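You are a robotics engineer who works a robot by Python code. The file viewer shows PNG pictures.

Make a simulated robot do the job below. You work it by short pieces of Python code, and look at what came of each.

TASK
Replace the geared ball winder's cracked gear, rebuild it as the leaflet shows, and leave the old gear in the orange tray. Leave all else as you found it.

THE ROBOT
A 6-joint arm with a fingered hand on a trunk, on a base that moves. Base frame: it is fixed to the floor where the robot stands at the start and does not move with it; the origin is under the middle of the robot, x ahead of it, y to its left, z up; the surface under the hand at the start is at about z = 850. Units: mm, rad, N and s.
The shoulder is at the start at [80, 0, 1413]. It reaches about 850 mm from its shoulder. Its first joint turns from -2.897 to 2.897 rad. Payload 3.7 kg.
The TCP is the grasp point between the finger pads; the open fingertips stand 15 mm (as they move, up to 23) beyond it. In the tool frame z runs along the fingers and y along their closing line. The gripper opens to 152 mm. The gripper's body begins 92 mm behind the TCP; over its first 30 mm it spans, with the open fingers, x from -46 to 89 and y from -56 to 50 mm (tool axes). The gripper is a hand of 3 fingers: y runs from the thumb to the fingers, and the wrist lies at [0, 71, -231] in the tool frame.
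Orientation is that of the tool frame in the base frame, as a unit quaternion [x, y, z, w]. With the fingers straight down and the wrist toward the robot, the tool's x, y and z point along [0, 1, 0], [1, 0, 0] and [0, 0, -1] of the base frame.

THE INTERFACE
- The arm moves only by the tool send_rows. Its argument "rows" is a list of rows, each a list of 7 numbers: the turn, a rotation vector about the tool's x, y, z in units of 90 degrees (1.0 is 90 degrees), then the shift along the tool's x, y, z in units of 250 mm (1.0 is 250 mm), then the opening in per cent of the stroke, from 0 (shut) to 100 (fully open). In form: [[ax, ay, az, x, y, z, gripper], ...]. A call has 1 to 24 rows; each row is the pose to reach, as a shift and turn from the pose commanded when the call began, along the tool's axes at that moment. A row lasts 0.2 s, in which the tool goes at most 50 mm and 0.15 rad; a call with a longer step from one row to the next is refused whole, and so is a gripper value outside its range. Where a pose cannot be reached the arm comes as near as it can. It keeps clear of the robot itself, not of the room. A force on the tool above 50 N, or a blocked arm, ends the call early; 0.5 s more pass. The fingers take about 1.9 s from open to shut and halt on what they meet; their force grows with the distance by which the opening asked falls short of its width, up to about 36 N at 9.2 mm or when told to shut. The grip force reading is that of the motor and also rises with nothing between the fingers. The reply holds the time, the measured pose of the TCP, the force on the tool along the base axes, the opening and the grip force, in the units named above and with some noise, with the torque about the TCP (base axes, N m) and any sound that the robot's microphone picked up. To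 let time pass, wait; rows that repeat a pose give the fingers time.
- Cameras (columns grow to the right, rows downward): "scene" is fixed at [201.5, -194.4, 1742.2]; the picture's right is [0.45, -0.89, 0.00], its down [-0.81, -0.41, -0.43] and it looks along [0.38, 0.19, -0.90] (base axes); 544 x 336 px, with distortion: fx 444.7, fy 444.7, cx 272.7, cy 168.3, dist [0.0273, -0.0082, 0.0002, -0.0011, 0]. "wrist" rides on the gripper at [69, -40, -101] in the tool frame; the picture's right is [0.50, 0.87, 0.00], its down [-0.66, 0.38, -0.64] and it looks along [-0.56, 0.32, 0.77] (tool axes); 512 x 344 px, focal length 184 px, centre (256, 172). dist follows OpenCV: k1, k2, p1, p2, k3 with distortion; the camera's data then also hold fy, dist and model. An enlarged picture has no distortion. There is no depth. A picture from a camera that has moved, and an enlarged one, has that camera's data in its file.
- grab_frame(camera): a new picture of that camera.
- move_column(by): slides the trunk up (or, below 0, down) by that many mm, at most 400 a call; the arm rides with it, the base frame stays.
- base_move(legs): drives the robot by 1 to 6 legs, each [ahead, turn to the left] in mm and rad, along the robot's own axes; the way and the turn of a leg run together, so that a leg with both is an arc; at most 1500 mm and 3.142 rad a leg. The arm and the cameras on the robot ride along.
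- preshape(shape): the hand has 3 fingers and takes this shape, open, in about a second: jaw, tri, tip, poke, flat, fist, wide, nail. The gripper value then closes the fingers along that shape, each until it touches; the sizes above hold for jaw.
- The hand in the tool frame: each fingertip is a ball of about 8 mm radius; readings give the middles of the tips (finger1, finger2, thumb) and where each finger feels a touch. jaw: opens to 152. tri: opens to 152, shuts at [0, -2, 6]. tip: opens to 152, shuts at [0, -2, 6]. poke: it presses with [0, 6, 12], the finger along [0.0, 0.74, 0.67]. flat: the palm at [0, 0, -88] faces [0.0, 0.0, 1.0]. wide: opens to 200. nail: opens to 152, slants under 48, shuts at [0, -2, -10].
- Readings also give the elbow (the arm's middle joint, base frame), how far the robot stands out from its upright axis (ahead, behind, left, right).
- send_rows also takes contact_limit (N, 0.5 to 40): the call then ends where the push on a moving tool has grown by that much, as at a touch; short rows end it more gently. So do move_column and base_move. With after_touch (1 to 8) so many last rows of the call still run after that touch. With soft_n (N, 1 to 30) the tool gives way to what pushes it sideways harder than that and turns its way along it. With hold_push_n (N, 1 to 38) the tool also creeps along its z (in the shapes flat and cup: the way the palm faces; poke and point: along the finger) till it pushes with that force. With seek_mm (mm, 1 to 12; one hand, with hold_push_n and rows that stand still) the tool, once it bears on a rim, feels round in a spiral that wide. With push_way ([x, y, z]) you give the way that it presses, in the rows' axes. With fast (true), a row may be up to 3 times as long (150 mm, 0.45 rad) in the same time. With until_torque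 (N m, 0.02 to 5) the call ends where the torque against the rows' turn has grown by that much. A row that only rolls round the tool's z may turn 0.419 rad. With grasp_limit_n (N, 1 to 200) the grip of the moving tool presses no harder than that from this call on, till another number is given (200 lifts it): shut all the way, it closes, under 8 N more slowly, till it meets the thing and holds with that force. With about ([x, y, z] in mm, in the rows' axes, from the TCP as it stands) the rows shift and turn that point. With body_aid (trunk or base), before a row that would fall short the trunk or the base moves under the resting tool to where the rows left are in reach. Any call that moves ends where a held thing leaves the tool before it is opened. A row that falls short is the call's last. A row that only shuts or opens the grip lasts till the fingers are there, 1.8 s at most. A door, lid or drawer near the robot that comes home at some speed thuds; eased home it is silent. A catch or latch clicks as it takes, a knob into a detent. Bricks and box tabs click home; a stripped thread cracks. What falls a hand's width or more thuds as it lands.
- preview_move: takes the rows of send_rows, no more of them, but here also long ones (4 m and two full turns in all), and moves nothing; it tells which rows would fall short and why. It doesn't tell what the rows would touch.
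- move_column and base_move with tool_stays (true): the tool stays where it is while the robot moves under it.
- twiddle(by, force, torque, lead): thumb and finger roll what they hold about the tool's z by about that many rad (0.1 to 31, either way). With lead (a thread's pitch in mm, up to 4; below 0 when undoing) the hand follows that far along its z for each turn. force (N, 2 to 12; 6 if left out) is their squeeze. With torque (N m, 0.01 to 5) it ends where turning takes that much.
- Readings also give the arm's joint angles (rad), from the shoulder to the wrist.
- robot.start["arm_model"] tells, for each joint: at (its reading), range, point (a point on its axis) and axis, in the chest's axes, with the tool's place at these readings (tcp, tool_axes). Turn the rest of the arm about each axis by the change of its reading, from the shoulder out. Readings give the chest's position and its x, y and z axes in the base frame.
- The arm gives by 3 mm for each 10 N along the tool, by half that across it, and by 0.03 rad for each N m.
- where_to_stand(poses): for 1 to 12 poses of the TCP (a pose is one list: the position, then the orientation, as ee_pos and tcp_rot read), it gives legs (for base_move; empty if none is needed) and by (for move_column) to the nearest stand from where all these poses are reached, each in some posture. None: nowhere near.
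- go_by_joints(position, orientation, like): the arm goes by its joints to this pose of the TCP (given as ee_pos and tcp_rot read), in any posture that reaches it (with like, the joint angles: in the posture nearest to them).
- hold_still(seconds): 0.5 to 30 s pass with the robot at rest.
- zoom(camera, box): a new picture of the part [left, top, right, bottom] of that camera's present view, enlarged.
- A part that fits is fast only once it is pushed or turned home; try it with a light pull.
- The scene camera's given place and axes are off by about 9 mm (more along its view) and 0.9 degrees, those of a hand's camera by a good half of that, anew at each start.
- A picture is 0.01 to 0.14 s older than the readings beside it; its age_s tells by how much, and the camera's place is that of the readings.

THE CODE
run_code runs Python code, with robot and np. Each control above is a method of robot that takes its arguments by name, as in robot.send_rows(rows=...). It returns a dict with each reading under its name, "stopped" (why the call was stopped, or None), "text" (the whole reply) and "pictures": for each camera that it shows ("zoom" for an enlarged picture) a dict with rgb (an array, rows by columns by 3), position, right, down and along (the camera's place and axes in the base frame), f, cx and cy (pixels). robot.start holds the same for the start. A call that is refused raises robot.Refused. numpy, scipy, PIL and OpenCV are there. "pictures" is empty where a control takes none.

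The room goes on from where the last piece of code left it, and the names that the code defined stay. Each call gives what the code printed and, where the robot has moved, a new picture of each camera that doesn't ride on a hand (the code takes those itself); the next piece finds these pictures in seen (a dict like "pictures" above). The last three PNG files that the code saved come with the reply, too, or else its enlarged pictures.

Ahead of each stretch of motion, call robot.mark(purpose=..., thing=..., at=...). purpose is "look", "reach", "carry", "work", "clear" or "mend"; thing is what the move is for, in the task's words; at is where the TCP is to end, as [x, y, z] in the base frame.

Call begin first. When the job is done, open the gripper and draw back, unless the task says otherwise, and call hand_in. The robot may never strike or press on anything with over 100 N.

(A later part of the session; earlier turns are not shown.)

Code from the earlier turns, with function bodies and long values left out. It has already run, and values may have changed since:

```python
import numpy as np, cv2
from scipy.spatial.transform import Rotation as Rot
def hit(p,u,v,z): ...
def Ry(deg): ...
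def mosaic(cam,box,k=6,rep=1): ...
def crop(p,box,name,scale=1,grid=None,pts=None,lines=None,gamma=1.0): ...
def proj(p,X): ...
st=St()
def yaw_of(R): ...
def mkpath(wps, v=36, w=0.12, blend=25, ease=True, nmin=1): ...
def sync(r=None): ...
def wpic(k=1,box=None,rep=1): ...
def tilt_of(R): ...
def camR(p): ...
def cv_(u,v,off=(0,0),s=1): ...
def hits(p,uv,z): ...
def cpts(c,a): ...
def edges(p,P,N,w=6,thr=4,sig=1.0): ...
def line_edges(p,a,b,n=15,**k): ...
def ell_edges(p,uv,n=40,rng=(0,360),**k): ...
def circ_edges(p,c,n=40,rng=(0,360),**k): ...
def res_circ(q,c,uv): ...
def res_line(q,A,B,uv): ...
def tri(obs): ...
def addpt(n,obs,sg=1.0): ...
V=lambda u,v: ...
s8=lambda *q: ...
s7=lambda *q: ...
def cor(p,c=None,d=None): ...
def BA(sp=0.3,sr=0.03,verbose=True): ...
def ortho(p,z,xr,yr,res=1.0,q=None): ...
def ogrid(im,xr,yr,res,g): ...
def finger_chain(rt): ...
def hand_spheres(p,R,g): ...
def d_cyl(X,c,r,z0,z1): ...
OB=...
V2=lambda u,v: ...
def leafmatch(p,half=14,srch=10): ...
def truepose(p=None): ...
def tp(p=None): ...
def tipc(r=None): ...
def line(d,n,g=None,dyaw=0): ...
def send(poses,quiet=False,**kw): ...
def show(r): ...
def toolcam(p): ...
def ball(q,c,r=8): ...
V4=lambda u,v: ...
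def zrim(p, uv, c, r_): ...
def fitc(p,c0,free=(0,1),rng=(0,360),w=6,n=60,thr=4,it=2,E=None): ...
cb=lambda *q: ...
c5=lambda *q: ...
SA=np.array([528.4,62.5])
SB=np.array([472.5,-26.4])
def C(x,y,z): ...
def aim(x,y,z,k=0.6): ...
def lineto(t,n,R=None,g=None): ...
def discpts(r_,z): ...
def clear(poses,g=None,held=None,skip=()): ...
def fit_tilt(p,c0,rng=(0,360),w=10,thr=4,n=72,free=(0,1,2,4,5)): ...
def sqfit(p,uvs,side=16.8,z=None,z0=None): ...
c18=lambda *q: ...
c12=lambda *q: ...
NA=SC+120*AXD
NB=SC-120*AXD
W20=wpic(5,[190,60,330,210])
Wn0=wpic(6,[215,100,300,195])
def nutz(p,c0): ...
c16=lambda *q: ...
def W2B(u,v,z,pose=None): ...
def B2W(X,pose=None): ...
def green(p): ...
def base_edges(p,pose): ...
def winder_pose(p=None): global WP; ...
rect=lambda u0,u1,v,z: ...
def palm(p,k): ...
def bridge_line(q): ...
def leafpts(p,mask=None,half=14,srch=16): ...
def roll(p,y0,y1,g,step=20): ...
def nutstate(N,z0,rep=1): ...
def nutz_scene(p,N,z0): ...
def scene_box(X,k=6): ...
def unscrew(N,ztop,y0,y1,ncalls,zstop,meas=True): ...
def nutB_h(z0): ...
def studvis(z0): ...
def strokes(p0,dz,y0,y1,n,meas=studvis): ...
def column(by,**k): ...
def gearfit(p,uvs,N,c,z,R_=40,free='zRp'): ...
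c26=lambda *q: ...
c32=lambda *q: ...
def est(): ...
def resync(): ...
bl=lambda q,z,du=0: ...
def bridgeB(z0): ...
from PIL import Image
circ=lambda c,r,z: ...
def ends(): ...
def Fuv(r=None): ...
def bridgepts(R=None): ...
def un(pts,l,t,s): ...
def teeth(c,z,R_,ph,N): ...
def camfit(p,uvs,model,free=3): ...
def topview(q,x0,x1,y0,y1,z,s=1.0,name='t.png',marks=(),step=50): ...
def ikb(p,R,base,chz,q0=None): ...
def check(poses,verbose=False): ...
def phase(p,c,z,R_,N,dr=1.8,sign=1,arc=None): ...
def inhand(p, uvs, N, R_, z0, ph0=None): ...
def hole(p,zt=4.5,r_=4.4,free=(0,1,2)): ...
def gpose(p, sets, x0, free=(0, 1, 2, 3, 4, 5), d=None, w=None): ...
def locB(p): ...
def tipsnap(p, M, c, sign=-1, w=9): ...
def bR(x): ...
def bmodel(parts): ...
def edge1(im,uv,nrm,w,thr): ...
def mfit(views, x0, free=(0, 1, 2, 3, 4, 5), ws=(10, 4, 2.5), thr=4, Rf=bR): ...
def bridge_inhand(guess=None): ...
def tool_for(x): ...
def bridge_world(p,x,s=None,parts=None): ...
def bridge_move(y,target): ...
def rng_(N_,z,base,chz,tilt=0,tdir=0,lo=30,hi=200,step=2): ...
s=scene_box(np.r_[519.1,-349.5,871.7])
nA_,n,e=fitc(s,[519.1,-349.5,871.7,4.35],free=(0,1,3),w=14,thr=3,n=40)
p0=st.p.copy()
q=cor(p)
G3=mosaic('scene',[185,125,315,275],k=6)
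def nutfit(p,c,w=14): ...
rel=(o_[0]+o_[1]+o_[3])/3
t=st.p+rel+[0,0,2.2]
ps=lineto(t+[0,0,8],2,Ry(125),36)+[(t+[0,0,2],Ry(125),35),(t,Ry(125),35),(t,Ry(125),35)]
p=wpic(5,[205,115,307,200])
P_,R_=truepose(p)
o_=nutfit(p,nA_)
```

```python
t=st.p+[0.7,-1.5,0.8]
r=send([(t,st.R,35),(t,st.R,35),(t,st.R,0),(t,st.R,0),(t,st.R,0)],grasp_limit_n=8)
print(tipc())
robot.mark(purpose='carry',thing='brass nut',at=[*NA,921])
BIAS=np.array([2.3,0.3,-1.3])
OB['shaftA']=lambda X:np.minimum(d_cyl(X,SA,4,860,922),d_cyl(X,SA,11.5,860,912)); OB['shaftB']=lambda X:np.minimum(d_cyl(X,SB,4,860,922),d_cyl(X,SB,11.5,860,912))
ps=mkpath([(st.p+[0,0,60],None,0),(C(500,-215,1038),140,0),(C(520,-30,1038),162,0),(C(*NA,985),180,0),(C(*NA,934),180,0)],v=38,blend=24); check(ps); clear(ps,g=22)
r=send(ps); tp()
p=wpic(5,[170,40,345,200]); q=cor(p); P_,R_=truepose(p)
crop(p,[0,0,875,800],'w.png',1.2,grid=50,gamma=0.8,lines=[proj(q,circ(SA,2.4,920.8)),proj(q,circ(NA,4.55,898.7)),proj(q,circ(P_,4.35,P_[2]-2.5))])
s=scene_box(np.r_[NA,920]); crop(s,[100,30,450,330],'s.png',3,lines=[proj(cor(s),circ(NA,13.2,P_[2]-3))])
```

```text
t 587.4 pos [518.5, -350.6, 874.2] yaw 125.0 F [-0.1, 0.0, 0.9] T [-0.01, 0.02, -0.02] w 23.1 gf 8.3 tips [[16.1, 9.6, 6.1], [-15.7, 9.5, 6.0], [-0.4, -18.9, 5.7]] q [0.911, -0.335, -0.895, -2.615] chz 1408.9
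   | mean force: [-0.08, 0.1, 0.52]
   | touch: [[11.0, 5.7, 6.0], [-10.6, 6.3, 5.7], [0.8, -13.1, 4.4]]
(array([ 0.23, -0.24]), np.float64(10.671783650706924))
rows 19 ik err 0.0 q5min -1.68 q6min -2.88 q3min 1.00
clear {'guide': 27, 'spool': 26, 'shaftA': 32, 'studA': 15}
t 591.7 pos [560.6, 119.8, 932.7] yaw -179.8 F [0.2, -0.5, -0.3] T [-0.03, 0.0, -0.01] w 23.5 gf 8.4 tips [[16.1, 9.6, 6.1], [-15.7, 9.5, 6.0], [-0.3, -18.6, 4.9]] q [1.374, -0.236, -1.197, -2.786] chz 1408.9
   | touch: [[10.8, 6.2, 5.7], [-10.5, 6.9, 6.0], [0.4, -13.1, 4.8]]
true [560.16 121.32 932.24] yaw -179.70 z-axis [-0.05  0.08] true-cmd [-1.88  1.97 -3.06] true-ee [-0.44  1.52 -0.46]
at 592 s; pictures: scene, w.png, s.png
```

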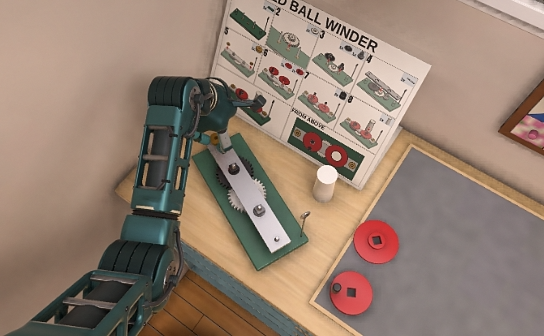

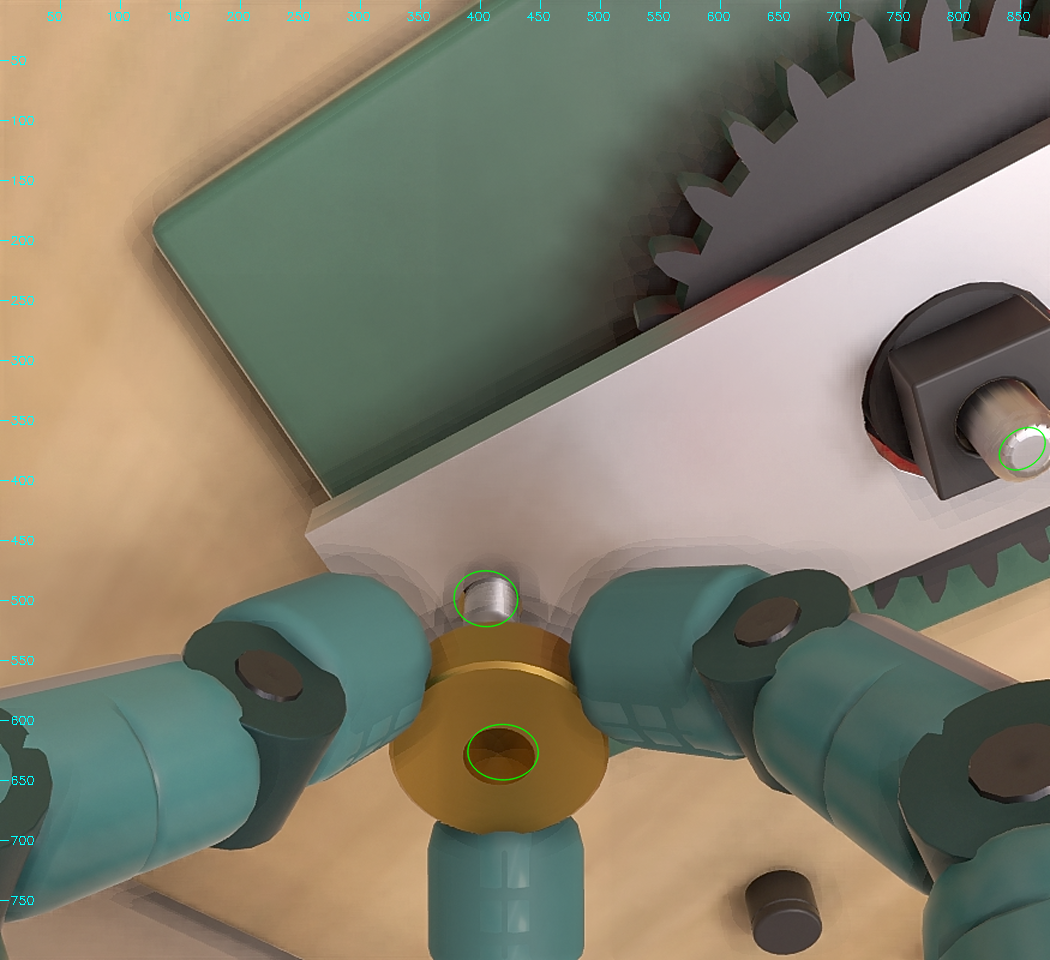

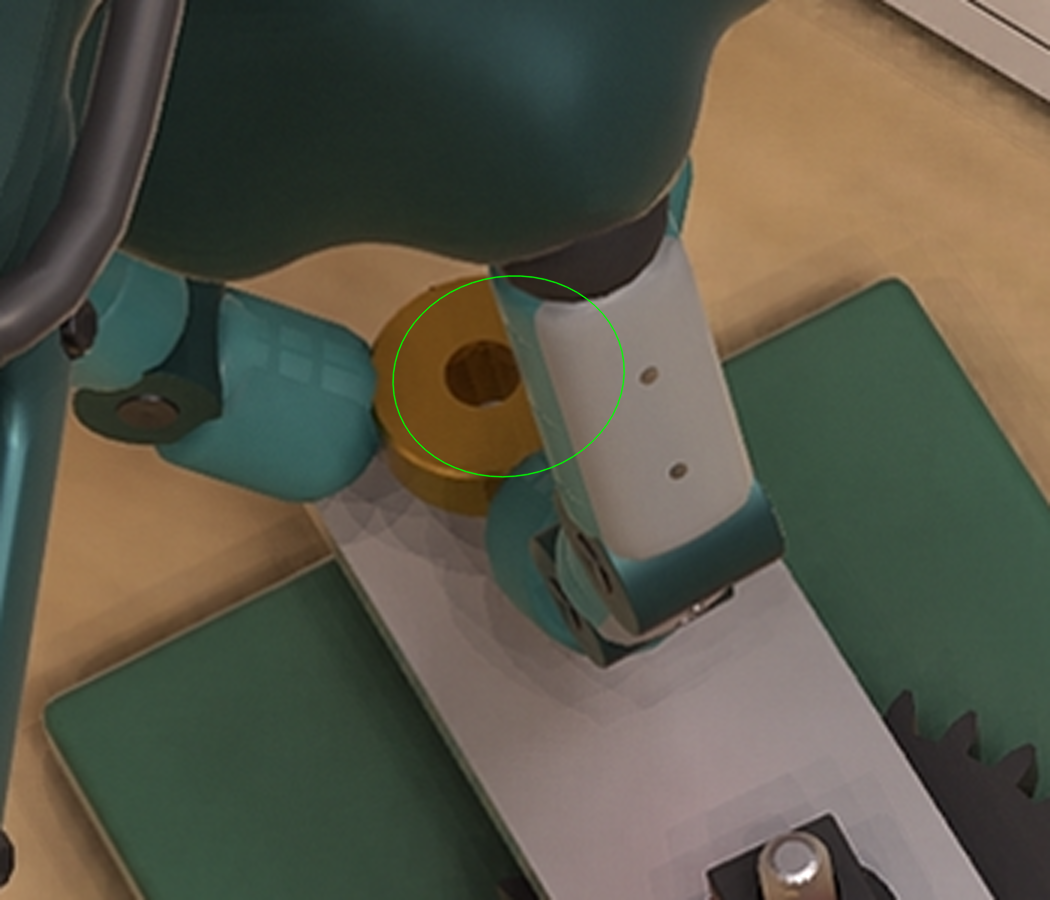

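```python
def two_view(p,cw,ref_app,ref_true,s,cs):
    # cw: apparent centre in the wrist picture, ref_app/ref_true: a fixed feature; cs: apparent centre in the scene picture
    ow=cor(p)['position']; os_=cor(s)['position']
    nw=np.array([-(cw[1]-ow[1]),cw[0]-ow[0]]); nw/=np.linalg.norm(nw); ns=np.array([-(cs[1]-os_[1]),cs[0]-os_[0]]); ns/=np.linalg.norm(ns)
    X=np.linalg.solve(np.array([nw,ns]),[nw@(cw[:2]-ref_app[:2]+ref_true[:2]),ns@cs[:2]])
    d=cs[:3]-os_; t=((X-os_[:2])@d[:2])/(d[:2]@d[:2]); return os_+t*d
cw,n,e=fitc(p,[*P_[:2],P_[2]-2.5,4.35],free=(0,1),w=6,thr=2,n=40); print(cw,n,e)
g_=hit(cor(s),*un([(484,373)],100,30,3)[0],P_[2]-2.5); cs,n,e=fitc(s,[*g_,4.35],free=(0,1),w=3,thr=1.5,n=40,rng=(20,250)); print(cs,n,e)
ra=hit(cor(p),*un([(488,600)],0,0,1.2)[0],899.5); print('stud app',ra[:2]-NA)
k_,n,e=fitc(p,[*SA,920.8,2.4],free=(0,1),w=4,thr=2,n=30); print('shaftA app',k_[:2]-SA,n,e)
X=two_view(p,cw,ra,np.array(NA),s,cs); print(X,X[:2]-NA)
```

```text
[560.27 122.15 929.74   4.35] 40 0.6587760445630988
[563.04 122.22 929.74   4.35] 25 0.07097051651187697
stud app [-0.21 -0.42]
shaftA app [-0.52 -0.15] 14 0.23455626085707157
[561.43 120.79 933.39] [-2.9   1.14]
at 592 s; pictures: none, as the robot has not moved
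```

```python
t=st.p+[3.0,-1.7,-3.5]
r=send(lineto(t,2)+[(t,st.R,0)]); tp()
def nut_over(N,rng_s=(20,250),guess=(0,0)):
    p=wpic(5,[170,40,345,200]); P_,R_=truepose(p); s=scene_box(np.r_[N,920])
    cw,n,e=fitc(p,[*P_[:2],P_[2]-2.5,4.35],free=(0,1),w=7,thr=2,n=40); print('wrist',cw[:2]-N,cw[2],n,e)
    cs,n,e=fitc(s,[N[0]+guess[0],N[1]+guess[1],P_[2]-2.5,4.35],free=(0,1),w=6,thr=1.5,n=40,rng=rng_s); print('scene',cs[:2]-N,n,e)
    q=cor(p); crop(p,[250,400,600,720],'w.png',3,grid=50,gamma=0.8,lines=[proj(q,circ(N,4.0,898.7)),proj(q,circ(cw,4.35,cw[2]))])
    crop(s,[180,80,380,260],'s.png',4,lines=[proj(cor(s),circ(cs,4.35,cs[2]))]); return p,s,cw,cs
p,s,cw,cs=nut_over(NA,guess=(1,1))
k_,n,e=fitc(p,[*SA,920.8,2.4],free=(0,1),w=4,thr=2,n=30); print('shaftA app',k_[:2]-SA,n,e)
```

```text
t 592.4 pos [564.8, 118.2, 929.7] yaw -179.8 F [-0.7, 0.0, -1.1] T [0.03, -0.02, 0.01] w 23.8 gf 7.8 tips [[16.1, 9.6, 6.1], [-15.7, 9.5, 6.0], [-0.3, -18.6, 4.9]] q [1.344, -0.232, -1.176, -2.787] chz 1408.9
   | touch: [[10.8, 6.4, 6.0], [-11.6, 6.8, 6.1], [-0.2, -13.1, 4.6]]
true [565.39 118.51 928.87] yaw -179.74 z-axis [0.   0.06] true-cmd [ 0.36  0.86 -2.93] true-ee [ 0.59  0.31 -0.83]
wrist [ 0.94 -0.25] 926.3728959360797 40 0.5227289272410318
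scene [2.45 0.62] 25 0.08569567680681134
shaftA app [0.1  0.32] 9 0.3112774986266446
at 592 s; pictures: scene, w.png, s.png
```

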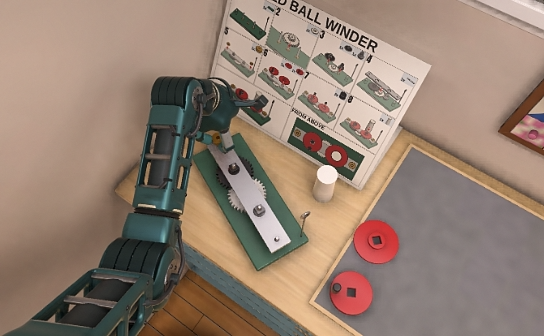

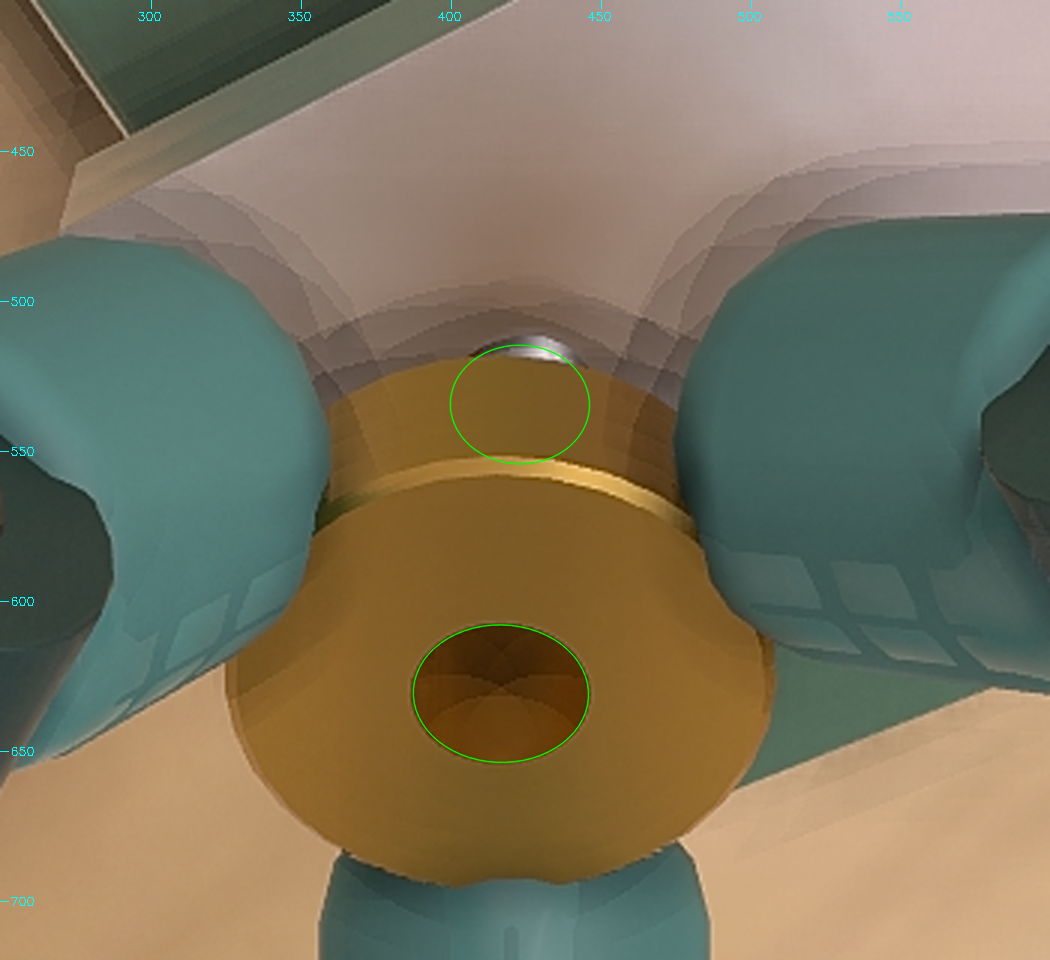

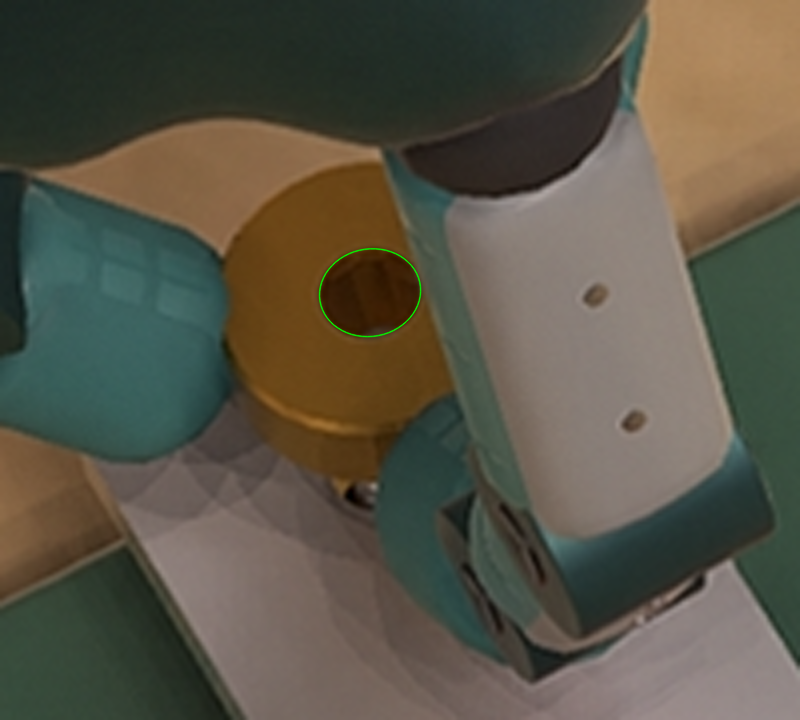

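```python
t=st.p+[-1.0,0.1,0]
r=send([(t+[0,0,-z],st.R,0) for z in np.arange(1,15,1.2)],contact_limit=2.5); tp(); Fuv()
p,s,cw,cs=nut_over(NA); print(nutz_scene(s,NA,cs[2]))
```

```text
t 594.0 pos [563.4, 119.5, 923.3] yaw -179.8 F [-1.0, -0.3, 0.2] T [0.01, 0.02, -0.02] w 23.0 gf 7.8 tips [[16.1, 9.6, 6.1], [-15.7, 9.5, 6.0], [-0.3, -18.6, 4.9]] q [1.332, -0.234, -1.159, -2.782] chz 1408.8
   | touch: [[10.4, 5.6, 6.0], [-10.6, 6.9, 6.5], [-0.1, -13.0, 5.2]]
   | stopped in row 6: the force on the tool changed by as much as was asked; the commanded pose now lies on the row's line, as far along as the tool got
true [563.5  119.05 922.94] yaw -179.72 z-axis [-0.04  0.1 ] true-cmd [-0.54  1.3  -0.36] true-ee [ 0.1  -0.45 -0.36]
Fuvz [-0.79  0.69  0.2 ] Tuvz [ 0.02  0.   -0.02]
wrist [-0.88  0.24] 920.4430970618745 40 0.5591445690142065
scene [1.62 0.42] 25 0.04633798181822431
(np.float64(922.9529905152103), 25, 0.08490906660559898)
at 594 s; pictures: scene, w.png, s.png
```

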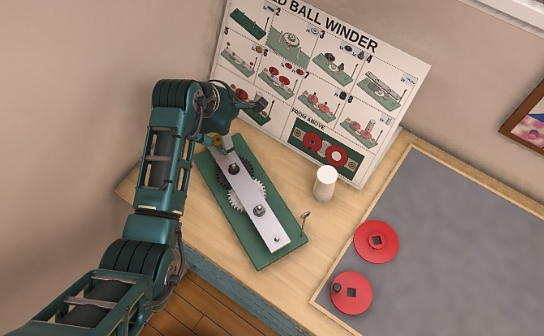

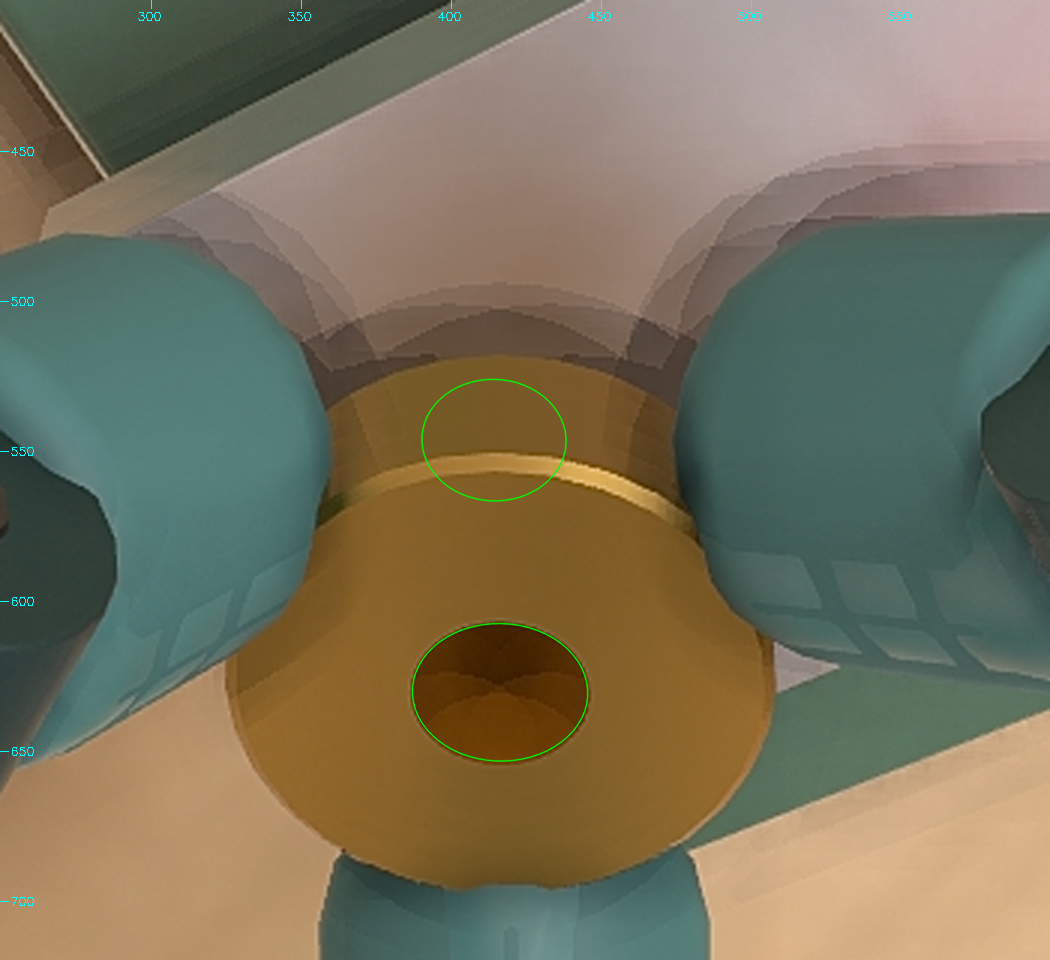

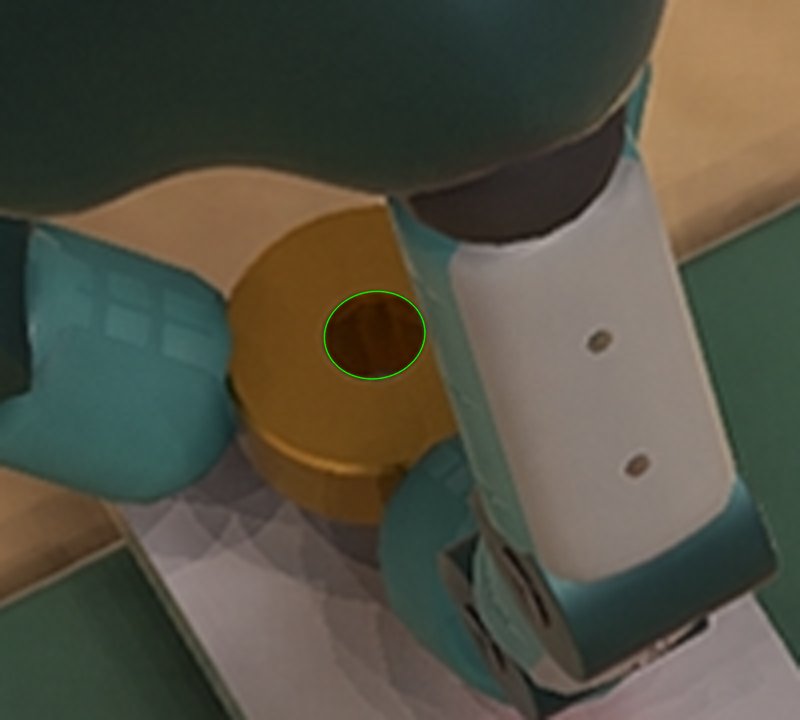

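```python
robot.mark(purpose='work',thing='brass nut',at=[*NA,915.5])
p0=st.p+[-0.3,0.2,0]
r=send([(p0,st.R,0)]*3+roll(p0,180,96,0,12)+[(p0,Ry(96),0)],hold_push_n=2.5); tp(); Fuv()
s=scene_box(np.r_[NA,920]); crop(s,[130,40,430,300],'s.png',3,lines=[proj(cor(s),circ(NA,4.35,918.5))])
p=wpic(5,[205,115,307,200]); P_,R_=truepose(p); o_=nutfit(p,[*NA,P_[2]-2],w=8); crop(p,[0,0,510,425],'w.png',2)
```

```text
t 596.8 pos [564.0, 118.6, 918.5] yaw 95.8 F [-1.0, 3.7, 1.4] T [0.03, 0.01, 0.05] w 22.7 gf 7.4 tips [[16.5, 10.1, 6.0], [-17.0, 10.5, 5.7], [-0.3, -18.6, 4.9]] q [0.592, -0.663, -1.684, -1.243] chz 1409.5
   | touch: [[10.7, 7.1, 5.5], [-12.1, 6.6, 5.6], [0.0, -12.9, 4.4]]
true [564.77 119.04 918.25] yaw 95.86 z-axis [ 0.36 -0.07] true-cmd [ 0.77  0.44 -0.25] true-ee [ 0.77  0.44 -0.25]
Fuvz [2.6  2.82 1.4 ] Tuvz [ 0.02 -0.02  0.05]
nut-TCP: hole size [-0.81 -0.12 -0.11] rim [-0.74 -0.18  0.12] 36 fixed z [ 0.43  0.71 -2.  ] fixed xy [-0.21  0.28 -1.04]
at 597 s; pictures: scene, s.png, w.png
```

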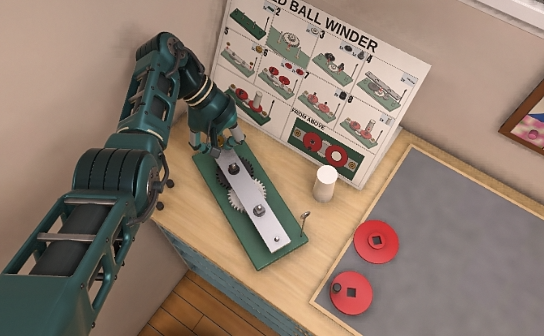

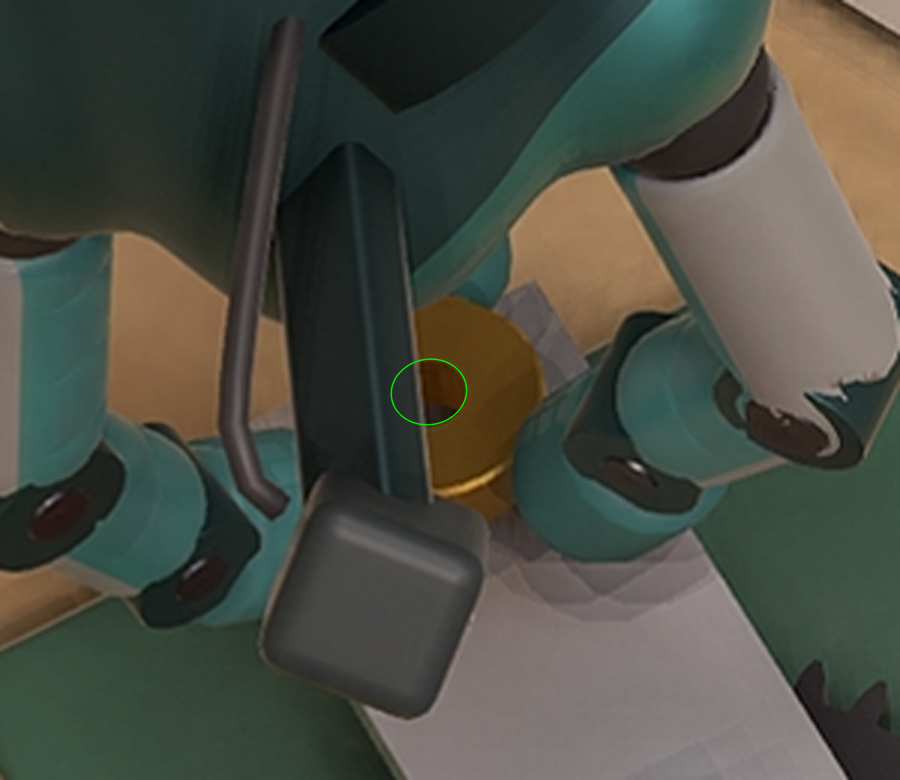

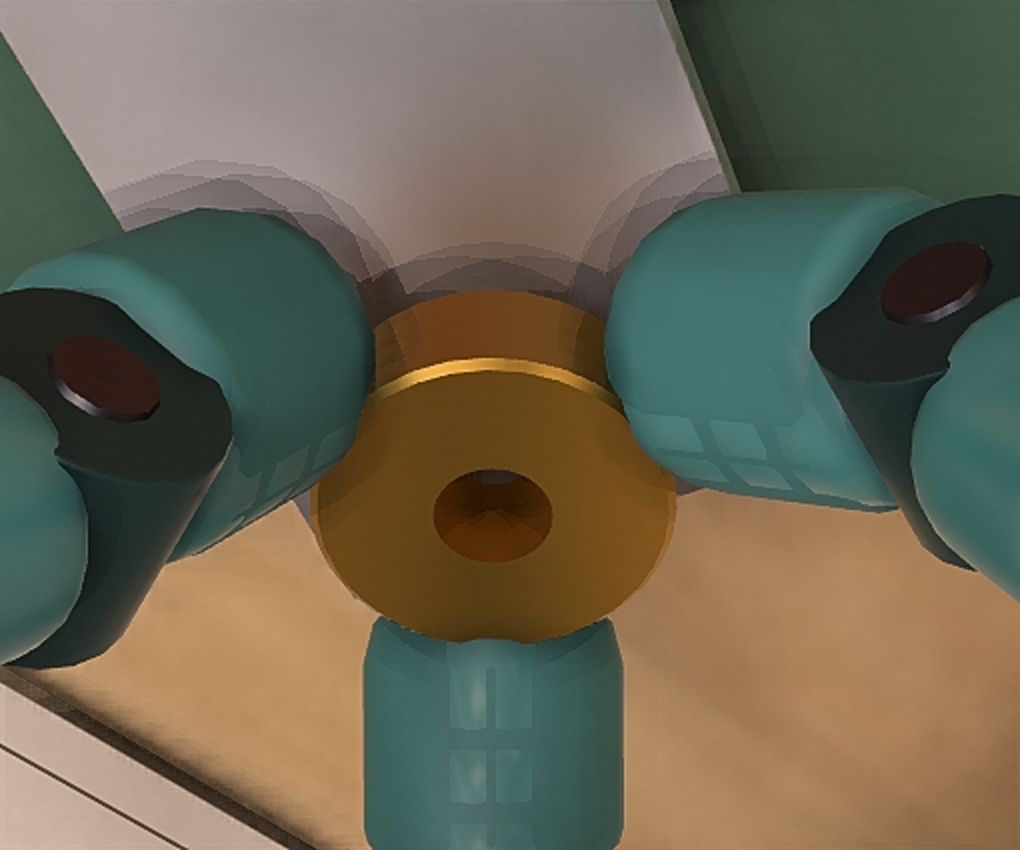

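```python
def gauge(name=None):
    p=wpic(6,[235,150,275,185]); 
    if name: crop(p,[0,0,240,210],name,2,gamma=0.7)
    return p
def screw(pc,y0,y1,n,tq=0.15,per=2,push=0.3,grip=8,gopen=31):
    dz=1.25*abs(y1-y0)/360; k_=0; ims=[]
    while k_<n:
        pa=[]
        for j in range(min(per,n-k_)):
            p1=pc-[0,0,dz*k_]; k_+=1; cur=st.p if j==0 else pa[-1][0]; yc=yaw_of(st.R)%360 if j==0 else y1
            pa+=[(cur,Ry(yc),gopen)]+[(p1,R_,g_) for _,R_,g_ in roll(p1,yc,y0,gopen,23)]+[(p1,Ry(y0),0)]
            rr=roll(p1,y0,y1,0,17.5); pa+=[(p1-[0,0,(dz+push)*(i+1)/len(rr)],R_,0) for i,(_,R_,g_) in enumerate(rr)]
        r=send(pa,quiet=True,grasp_limit_n=grip,until_torque=tq)
        g_=gauge(); ims.append(g_['rgb'])
        print('t',r['time'],'strokes',k_,'z',r['ee_pos'][2],'F',r['wrist_force'],'Tz',r['ft_torque'][2],'w',r['grip_width'],'touch z',[t[2] for t in r.get('touch',[]) if t],[l for l in r['text'].split('\n') if 'heard' in l])
        if r['stopped']: break
    return pc-[0,0,dz*k_],ims
g0=gauge()['rgb']
st.R=Ry(96); pc=st.p+[-0.2,0.6,1.4]
pc,ims=screw(pc,182,96,6)
sheet=lambda L,name='w.png':Image.fromarray((255*(np.hstack(L)/255.)**0.7).astype(np.uint8)).save(name)
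sheet([g0]+ims)
s=scene_box(np.r_[NA,920]); crop(s,[130,40,430,300],'s.png',3,lines=[proj(cor(s),circ(NA,4.35,918.5))])
```

```text
t 604.5 strokes 2 z 917.9 F [-1.3, 2.5, -0.6] Tz 0.06 w 24.7 touch z [6.3, 6.0, 5.8] []
t 612.5 strokes 4 z 917.8 F [0.3, 0.2, 0.2] Tz 0.03 w 22.0 touch z [6.0, 5.7, 6.3] []
t 619.8 strokes 6 z 916.9 F [1.9, 0.8, -0.5] Tz 0.01 w 22.6 touch z [5.7, 6.5, 6.2] []
at 620 s; pictures: scene, w.png, s.png
```

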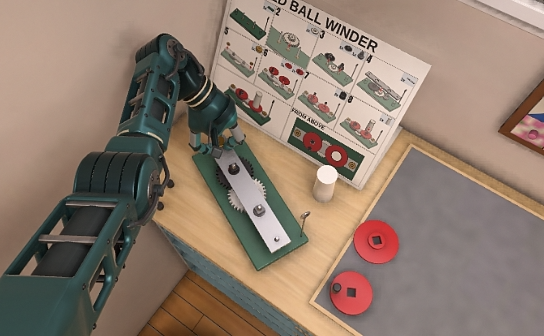

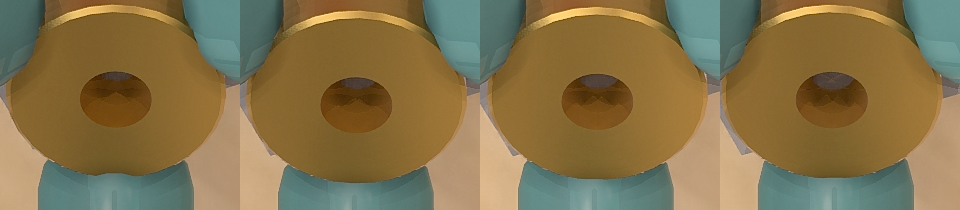

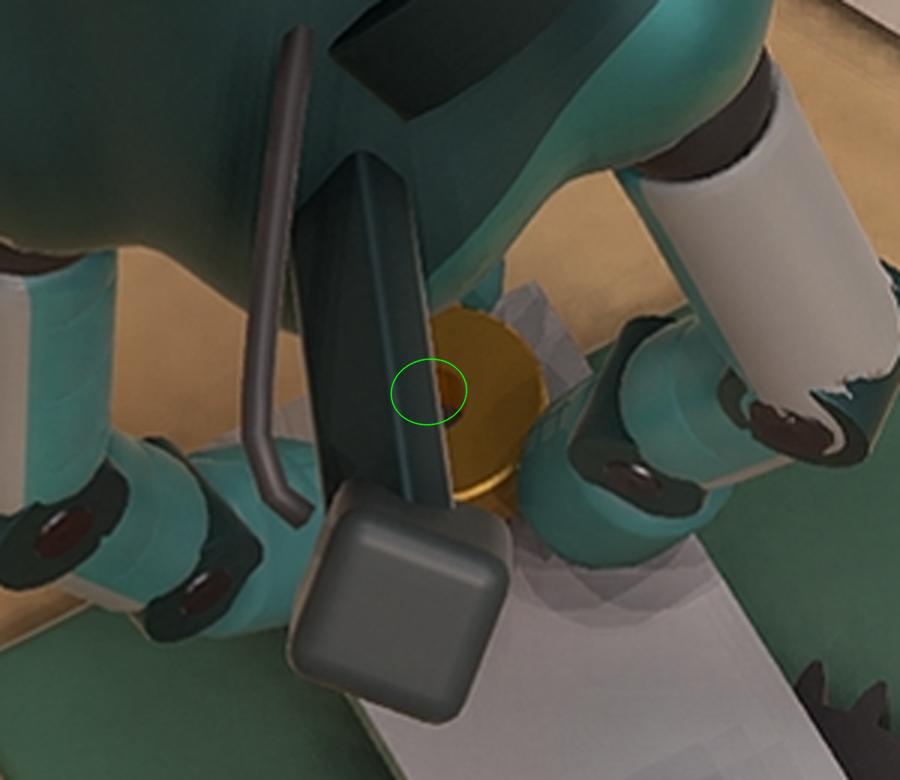

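```python
pc=pc+[0.4,0,1.2]
pc,ims2=screw(pc,182,96,12,tq=0.16)
sheet(ims[-1:]+ims2)
s=scene_box(np.r_[NA,920]); crop(s,[130,40,430,300],'s.png',3,lines=[proj(cor(s),circ(NA,13,913.4))]); print(st.r['stopped'])
```

```text
t 628.0 strokes 2 z 917.5 F [-0.2, 0.9, 0.0] Tz 0.0 w 24.4 touch z [6.6, 5.6, 4.5] []
t 636.5 strokes 4 z 917.5 F [-0.6, 0.8, -0.9] Tz 0.02 w 22.7 touch z [6.2, 6.6, 5.7] []
t 643.9 strokes 6 z 917.0 F [-0.6, 0.8, 0.8] Tz 0.01 w 22.9 touch z [7.0, 6.2, 5.5] []
t 652.3 strokes 8 z 915.4 F [-1.4, -0.8, 0.2] Tz 0.04 w 21.5 touch z [5.2, 6.6, 5.7] []
t 660.8 strokes 10 z 915.2 F [-2.6, -1.0, 2.3] Tz 0.01 w 20.9 touch z [6.5, 6.4, 6.1] []
t 664.7 pos [562.3, 119.2, 913.6] yaw 174.6 F [0.4, 3.6, 0.7] T [0.11, 0.03, -0.07] w 30.3 gf 7.6 tips [[16.6, 8.8, 4.4], [-23.0, 13.2, 7.0], [0.9, -19.3, 5.3]] q [1.283, -0.304, -1.152, -2.656] chz 1410.2
   | touch: [[10.5, 6.0, 5.0], [-24.4, 9.7, 16.5], [-0.2, -14.1, 5.2]]
   | stopped in row 8: the torque grew by the amount asked; the commanded pose is now the measured one
t 664.7 strokes 12 z 913.6 F [0.4, 3.6, 0.7] Tz -0.07 w 30.3 touch z [5.0, 16.5, 5.2] []
stopped in row 8: the torque grew by the amount asked; the commanded pose is now the measured one
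at 665 s; pictures: scene, w.png, s.png
```

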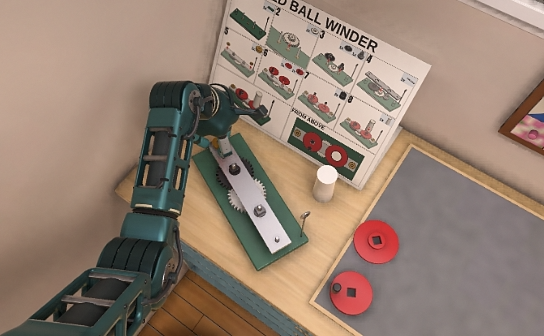

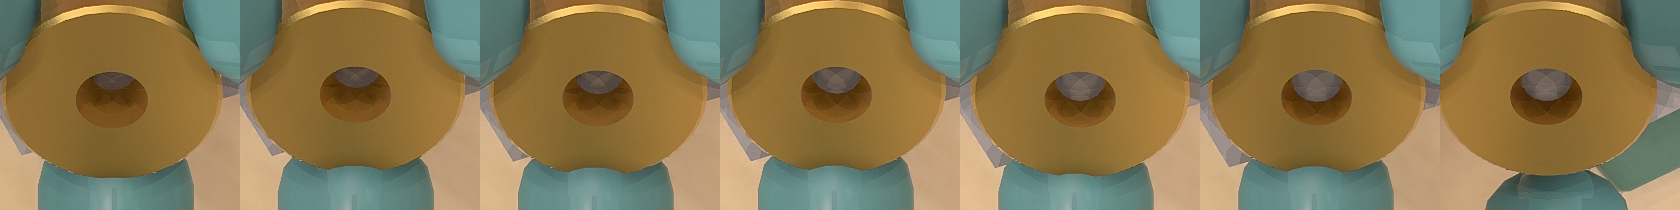

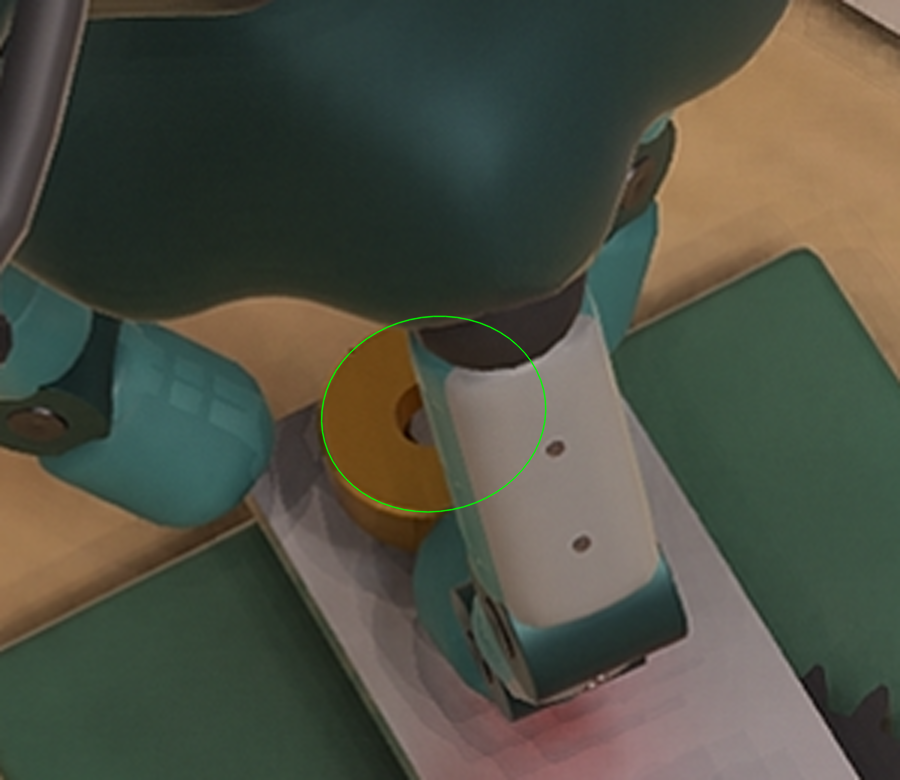

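```python
st.R=truepose()[1].copy(); st.p=np.array(st.r['ee_pos'],float); y0=yaw_of(st.R)
p1=st.p+[0.5,0.5,2.2]
r=send([(p1,Ry(y0),32),(p1,Ry(y0),32),(p1,Ry(y0),0),(p1,Ry(y0),0)],grasp_limit_n=10)
def tighten(p1,y0,y1,tq,step=6,dz=0.6):
    rr=roll(p1,y0,y1,0,step); r=send([(p1-[0,0,dz*(i+1)/len(rr)],R_,0) for i,(_,R_,g_) in enumerate(rr)],until_torque=tq); return r
r=tighten(p1,y0,96,0.2); g_=gauge(); sheet([ims2[-1],g_['rgb']])
```

```text
t 666.1 pos [561.9, 120.1, 914.7] yaw 174.7 F [-2.8, 1.1, -1.1] T [0.13, 0.09, 0.03] w 28.5 gf 10.0 tips [[15.5, 9.1, 6.1], [-21.9, 13.0, 6.5], [0.1, -21.3, 4.9]] q [1.286, -0.314, -1.157, -2.653] chz 1410.1
   | mean force: [-1.09, 0.54, 0.37]
   | touch: [[10.5, 6.0, 5.4], [-22.6, 8.3, 15.9], [0.2, -15.0, 4.8]]
t 669.5 pos [562.0, 120.5, 914.4] yaw 95.8 F [-1.8, 4.2, -0.6] T [0.05, -0.02, 0.12] w 29.0 gf 9.8 tips [[13.8, 8.0, 4.9], [-17.1, 9.8, 5.0], [-0.4, -21.5, 3.9]] q [0.532, -0.66, -1.663, -1.222] chz 1409.9
   | touch: [[10.6, 5.3, 4.5], [-13.5, 5.7, 4.4], [-0.6, -14.8, 3.8]]
at 669 s; pictures: scene, w.png
```

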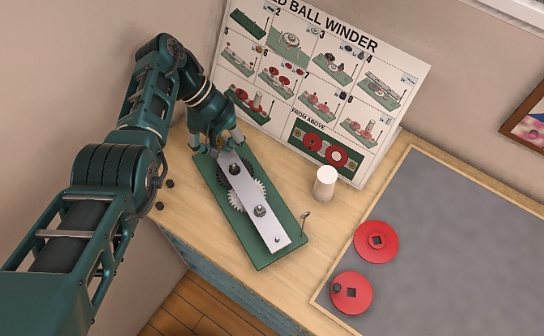

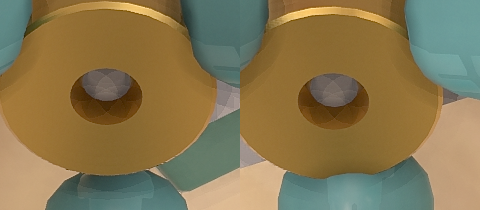

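```python
p1=st.p+[1.6,-0.3,3.0]
ps=[(st.p,st.R,32)]+roll(p1,96,172,32,23)+[(p1,Ry(172),32)]
r=send(ps); p=wpic(5,[205,115,307,200]); P_,R_=truepose(p); o_=nutfit(p,[*NA,913.4],w=14)
```

```text
Traceback (most recent call last):
  File "code193", line 3, in <module>
    r=send(ps); p=wpic(5,[205,115,307,200]); P_,R_=truepose(p); o_=nutfit(p,[*NA,913.4],w=14)
  File "code29", line 6, in send
    r=robot.send_rows(rows=to_rows(ch),**kw); st.r=r; st.log.append(r)
Refused: row 2 steps farther than a row can; nothing moved
at 669 s; pictures: scene
```

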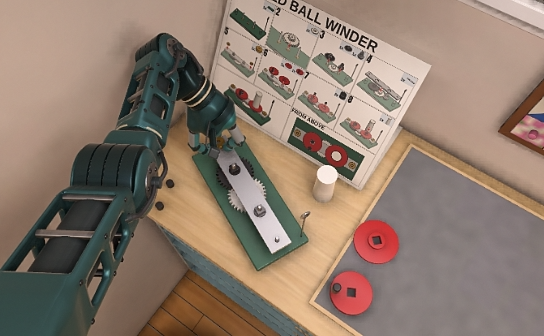

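```python
ps=[(st.p,st.R,32),(p1,Ry(102),32)]+roll(p1,102,172,32,23.5)+[(p1,Ry(172),32)]
r=send(ps); p=wpic(5,[205,115,307,200]); P_,R_=truepose(p); o_=nutfit(p,[*NA,913.4],w=14); crop(p,[0,0,510,425],'w.png',2)
```

```text
t 671.4 pos [564.4, 119.0, 919.1] yaw 172.0 F [-3.2, -2.3, 0.3] T [0.0, 0.0, -0.05] w 29.9 gf 0.1 tips [[17.6, 10.5, 4.7], [-19.9, 11.0, 5.1], [0.1, -20.5, 5.1]] q [1.274, -0.354, -1.178, -2.601] chz 1411.0
   | touch: [[10.9, 7.6, 5.6], [-12.9, 6.0, 6.2], -]
nut-TCP: hole size [-0.71 -0.4  -5.13] rim [-0.39 -1.38 -3.56] 40 fixed z [-0.61 -0.67 -4.74] fixed xy [-0.73 -0.36 -5.18]
at 671 s; pictures: scene, w.png
```

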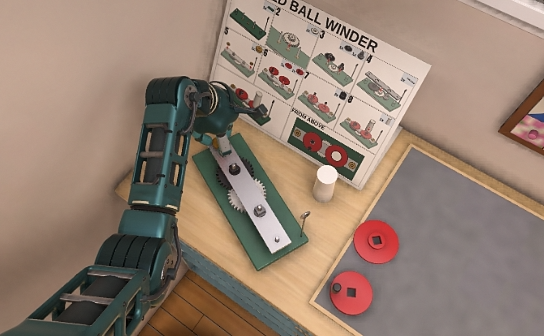

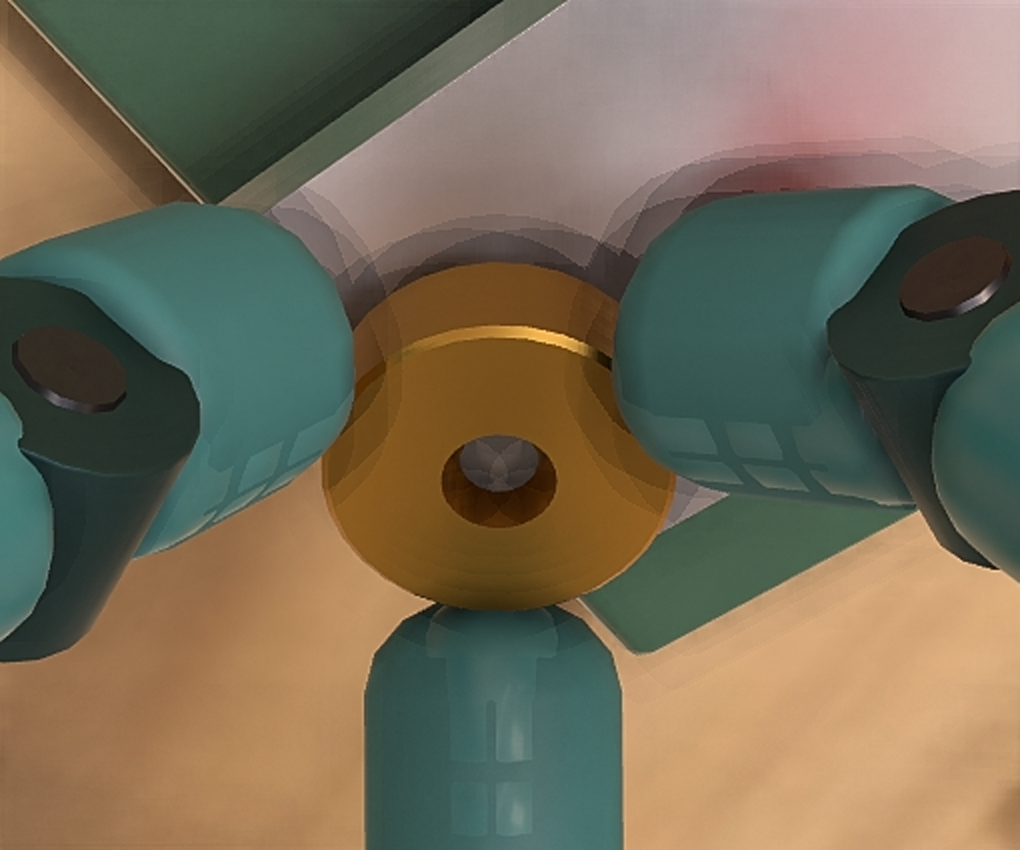

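```python
p1=st.p+[-0.2,-0.3,-1.7]
r=send([(st.p,st.R,38),(p1,st.R,38),(p1,st.R,0),(p1,st.R,0),(p1,st.R,0)],grasp_limit_n=14)
g1=gauge()
r=tighten(p1,172,96,0.25,dz=0.4); g_=gauge(); sheet([g1['rgb'],g_['rgb']])
```

```text
t 673.8 pos [564.5, 120.3, 916.1] yaw 171.8 F [1.3, 2.2, 0.6] T [0.04, 0.0, 0.03] w 23.2 gf 13.7 tips [[17.6, 10.5, 4.7], [-16.0, 9.0, 5.7], [-0.1, -16.9, 4.4]] q [1.269, -0.353, -1.171, -2.595] chz 1411.0
   | mean force: [0.11, 1.55, -0.02]
   | touch: [[11.4, 8.0, 5.2], [-12.2, 5.2, 6.1], [0.7, -11.6, 5.0]]
t 677.6 pos [563.7, 119.0, 915.1] yaw 126.6 F [1.4, 0.7, 1.0] T [0.02, -0.01, 0.26] w 23.7 gf 14.4 tips [[17.6, 10.5, 4.7], [-16.0, 9.0, 5.7], [-0.1, -16.9, 4.4]] q [0.96, -0.691, -1.492, -1.77] chz 1408.9
   | touch: [[12.6, 7.3, 5.0], [-12.0, 6.0, 6.3], [1.8, -12.2, 4.8]]
   | stopped in row 9: the torque grew by the amount asked; the commanded pose is now the measured one
at 678 s; pictures: scene, w.png
```

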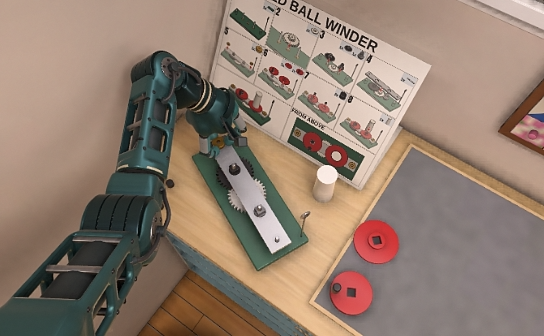

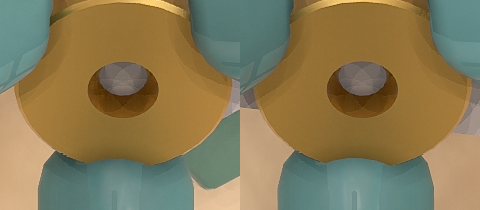

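```python
def depth(p,N,z0=913.4,name=None):
    c,n,e=fitc(p,[*N,z0,4.35],free=(0,1),w=10,thr=2,n=40); q=cor(p); uv=proj(q,c[:3])[0]; k=p['f']/1105
    L=[proj(q,circ(c,4.35,z0))]+[proj(q,circ(c,3.0,z0-dz)) for dz in (2.5,)]
    crop(p,[uv[0]-70*k,uv[1]-60*k,uv[0]+70*k,uv[1]+60*k],'tmp.png',3/k,gamma=0.7,lines=L); return np.array(Image.open('tmp.png').resize((420,360)))
pn=wpic(6,[225,140,290,195])
Image.fromarray(np.hstack([depth(W20,NA),depth(Wn0,NA),depth(pn,NA)])).save('w.png'); print(W20['f'],Wn0['f'],W20['tcp'],Wn0['tcp'],W20['tips'],Wn0['tips'])
```

```text
921.5 1105.8000000000002 [561.4 120.2 933.5] [563.3 119.  915.2] [[ 25.   13.9   5.1]
 [-24.7  14.9   6.6]
 [  0.  -29.6   5.7]] [[ 19.7  11.    4.4]
 [-20.2  10.4   4.4]
 [  0.4 -22.4   5.4]]
at 678 s; pictures: tmp.png, w.png
```

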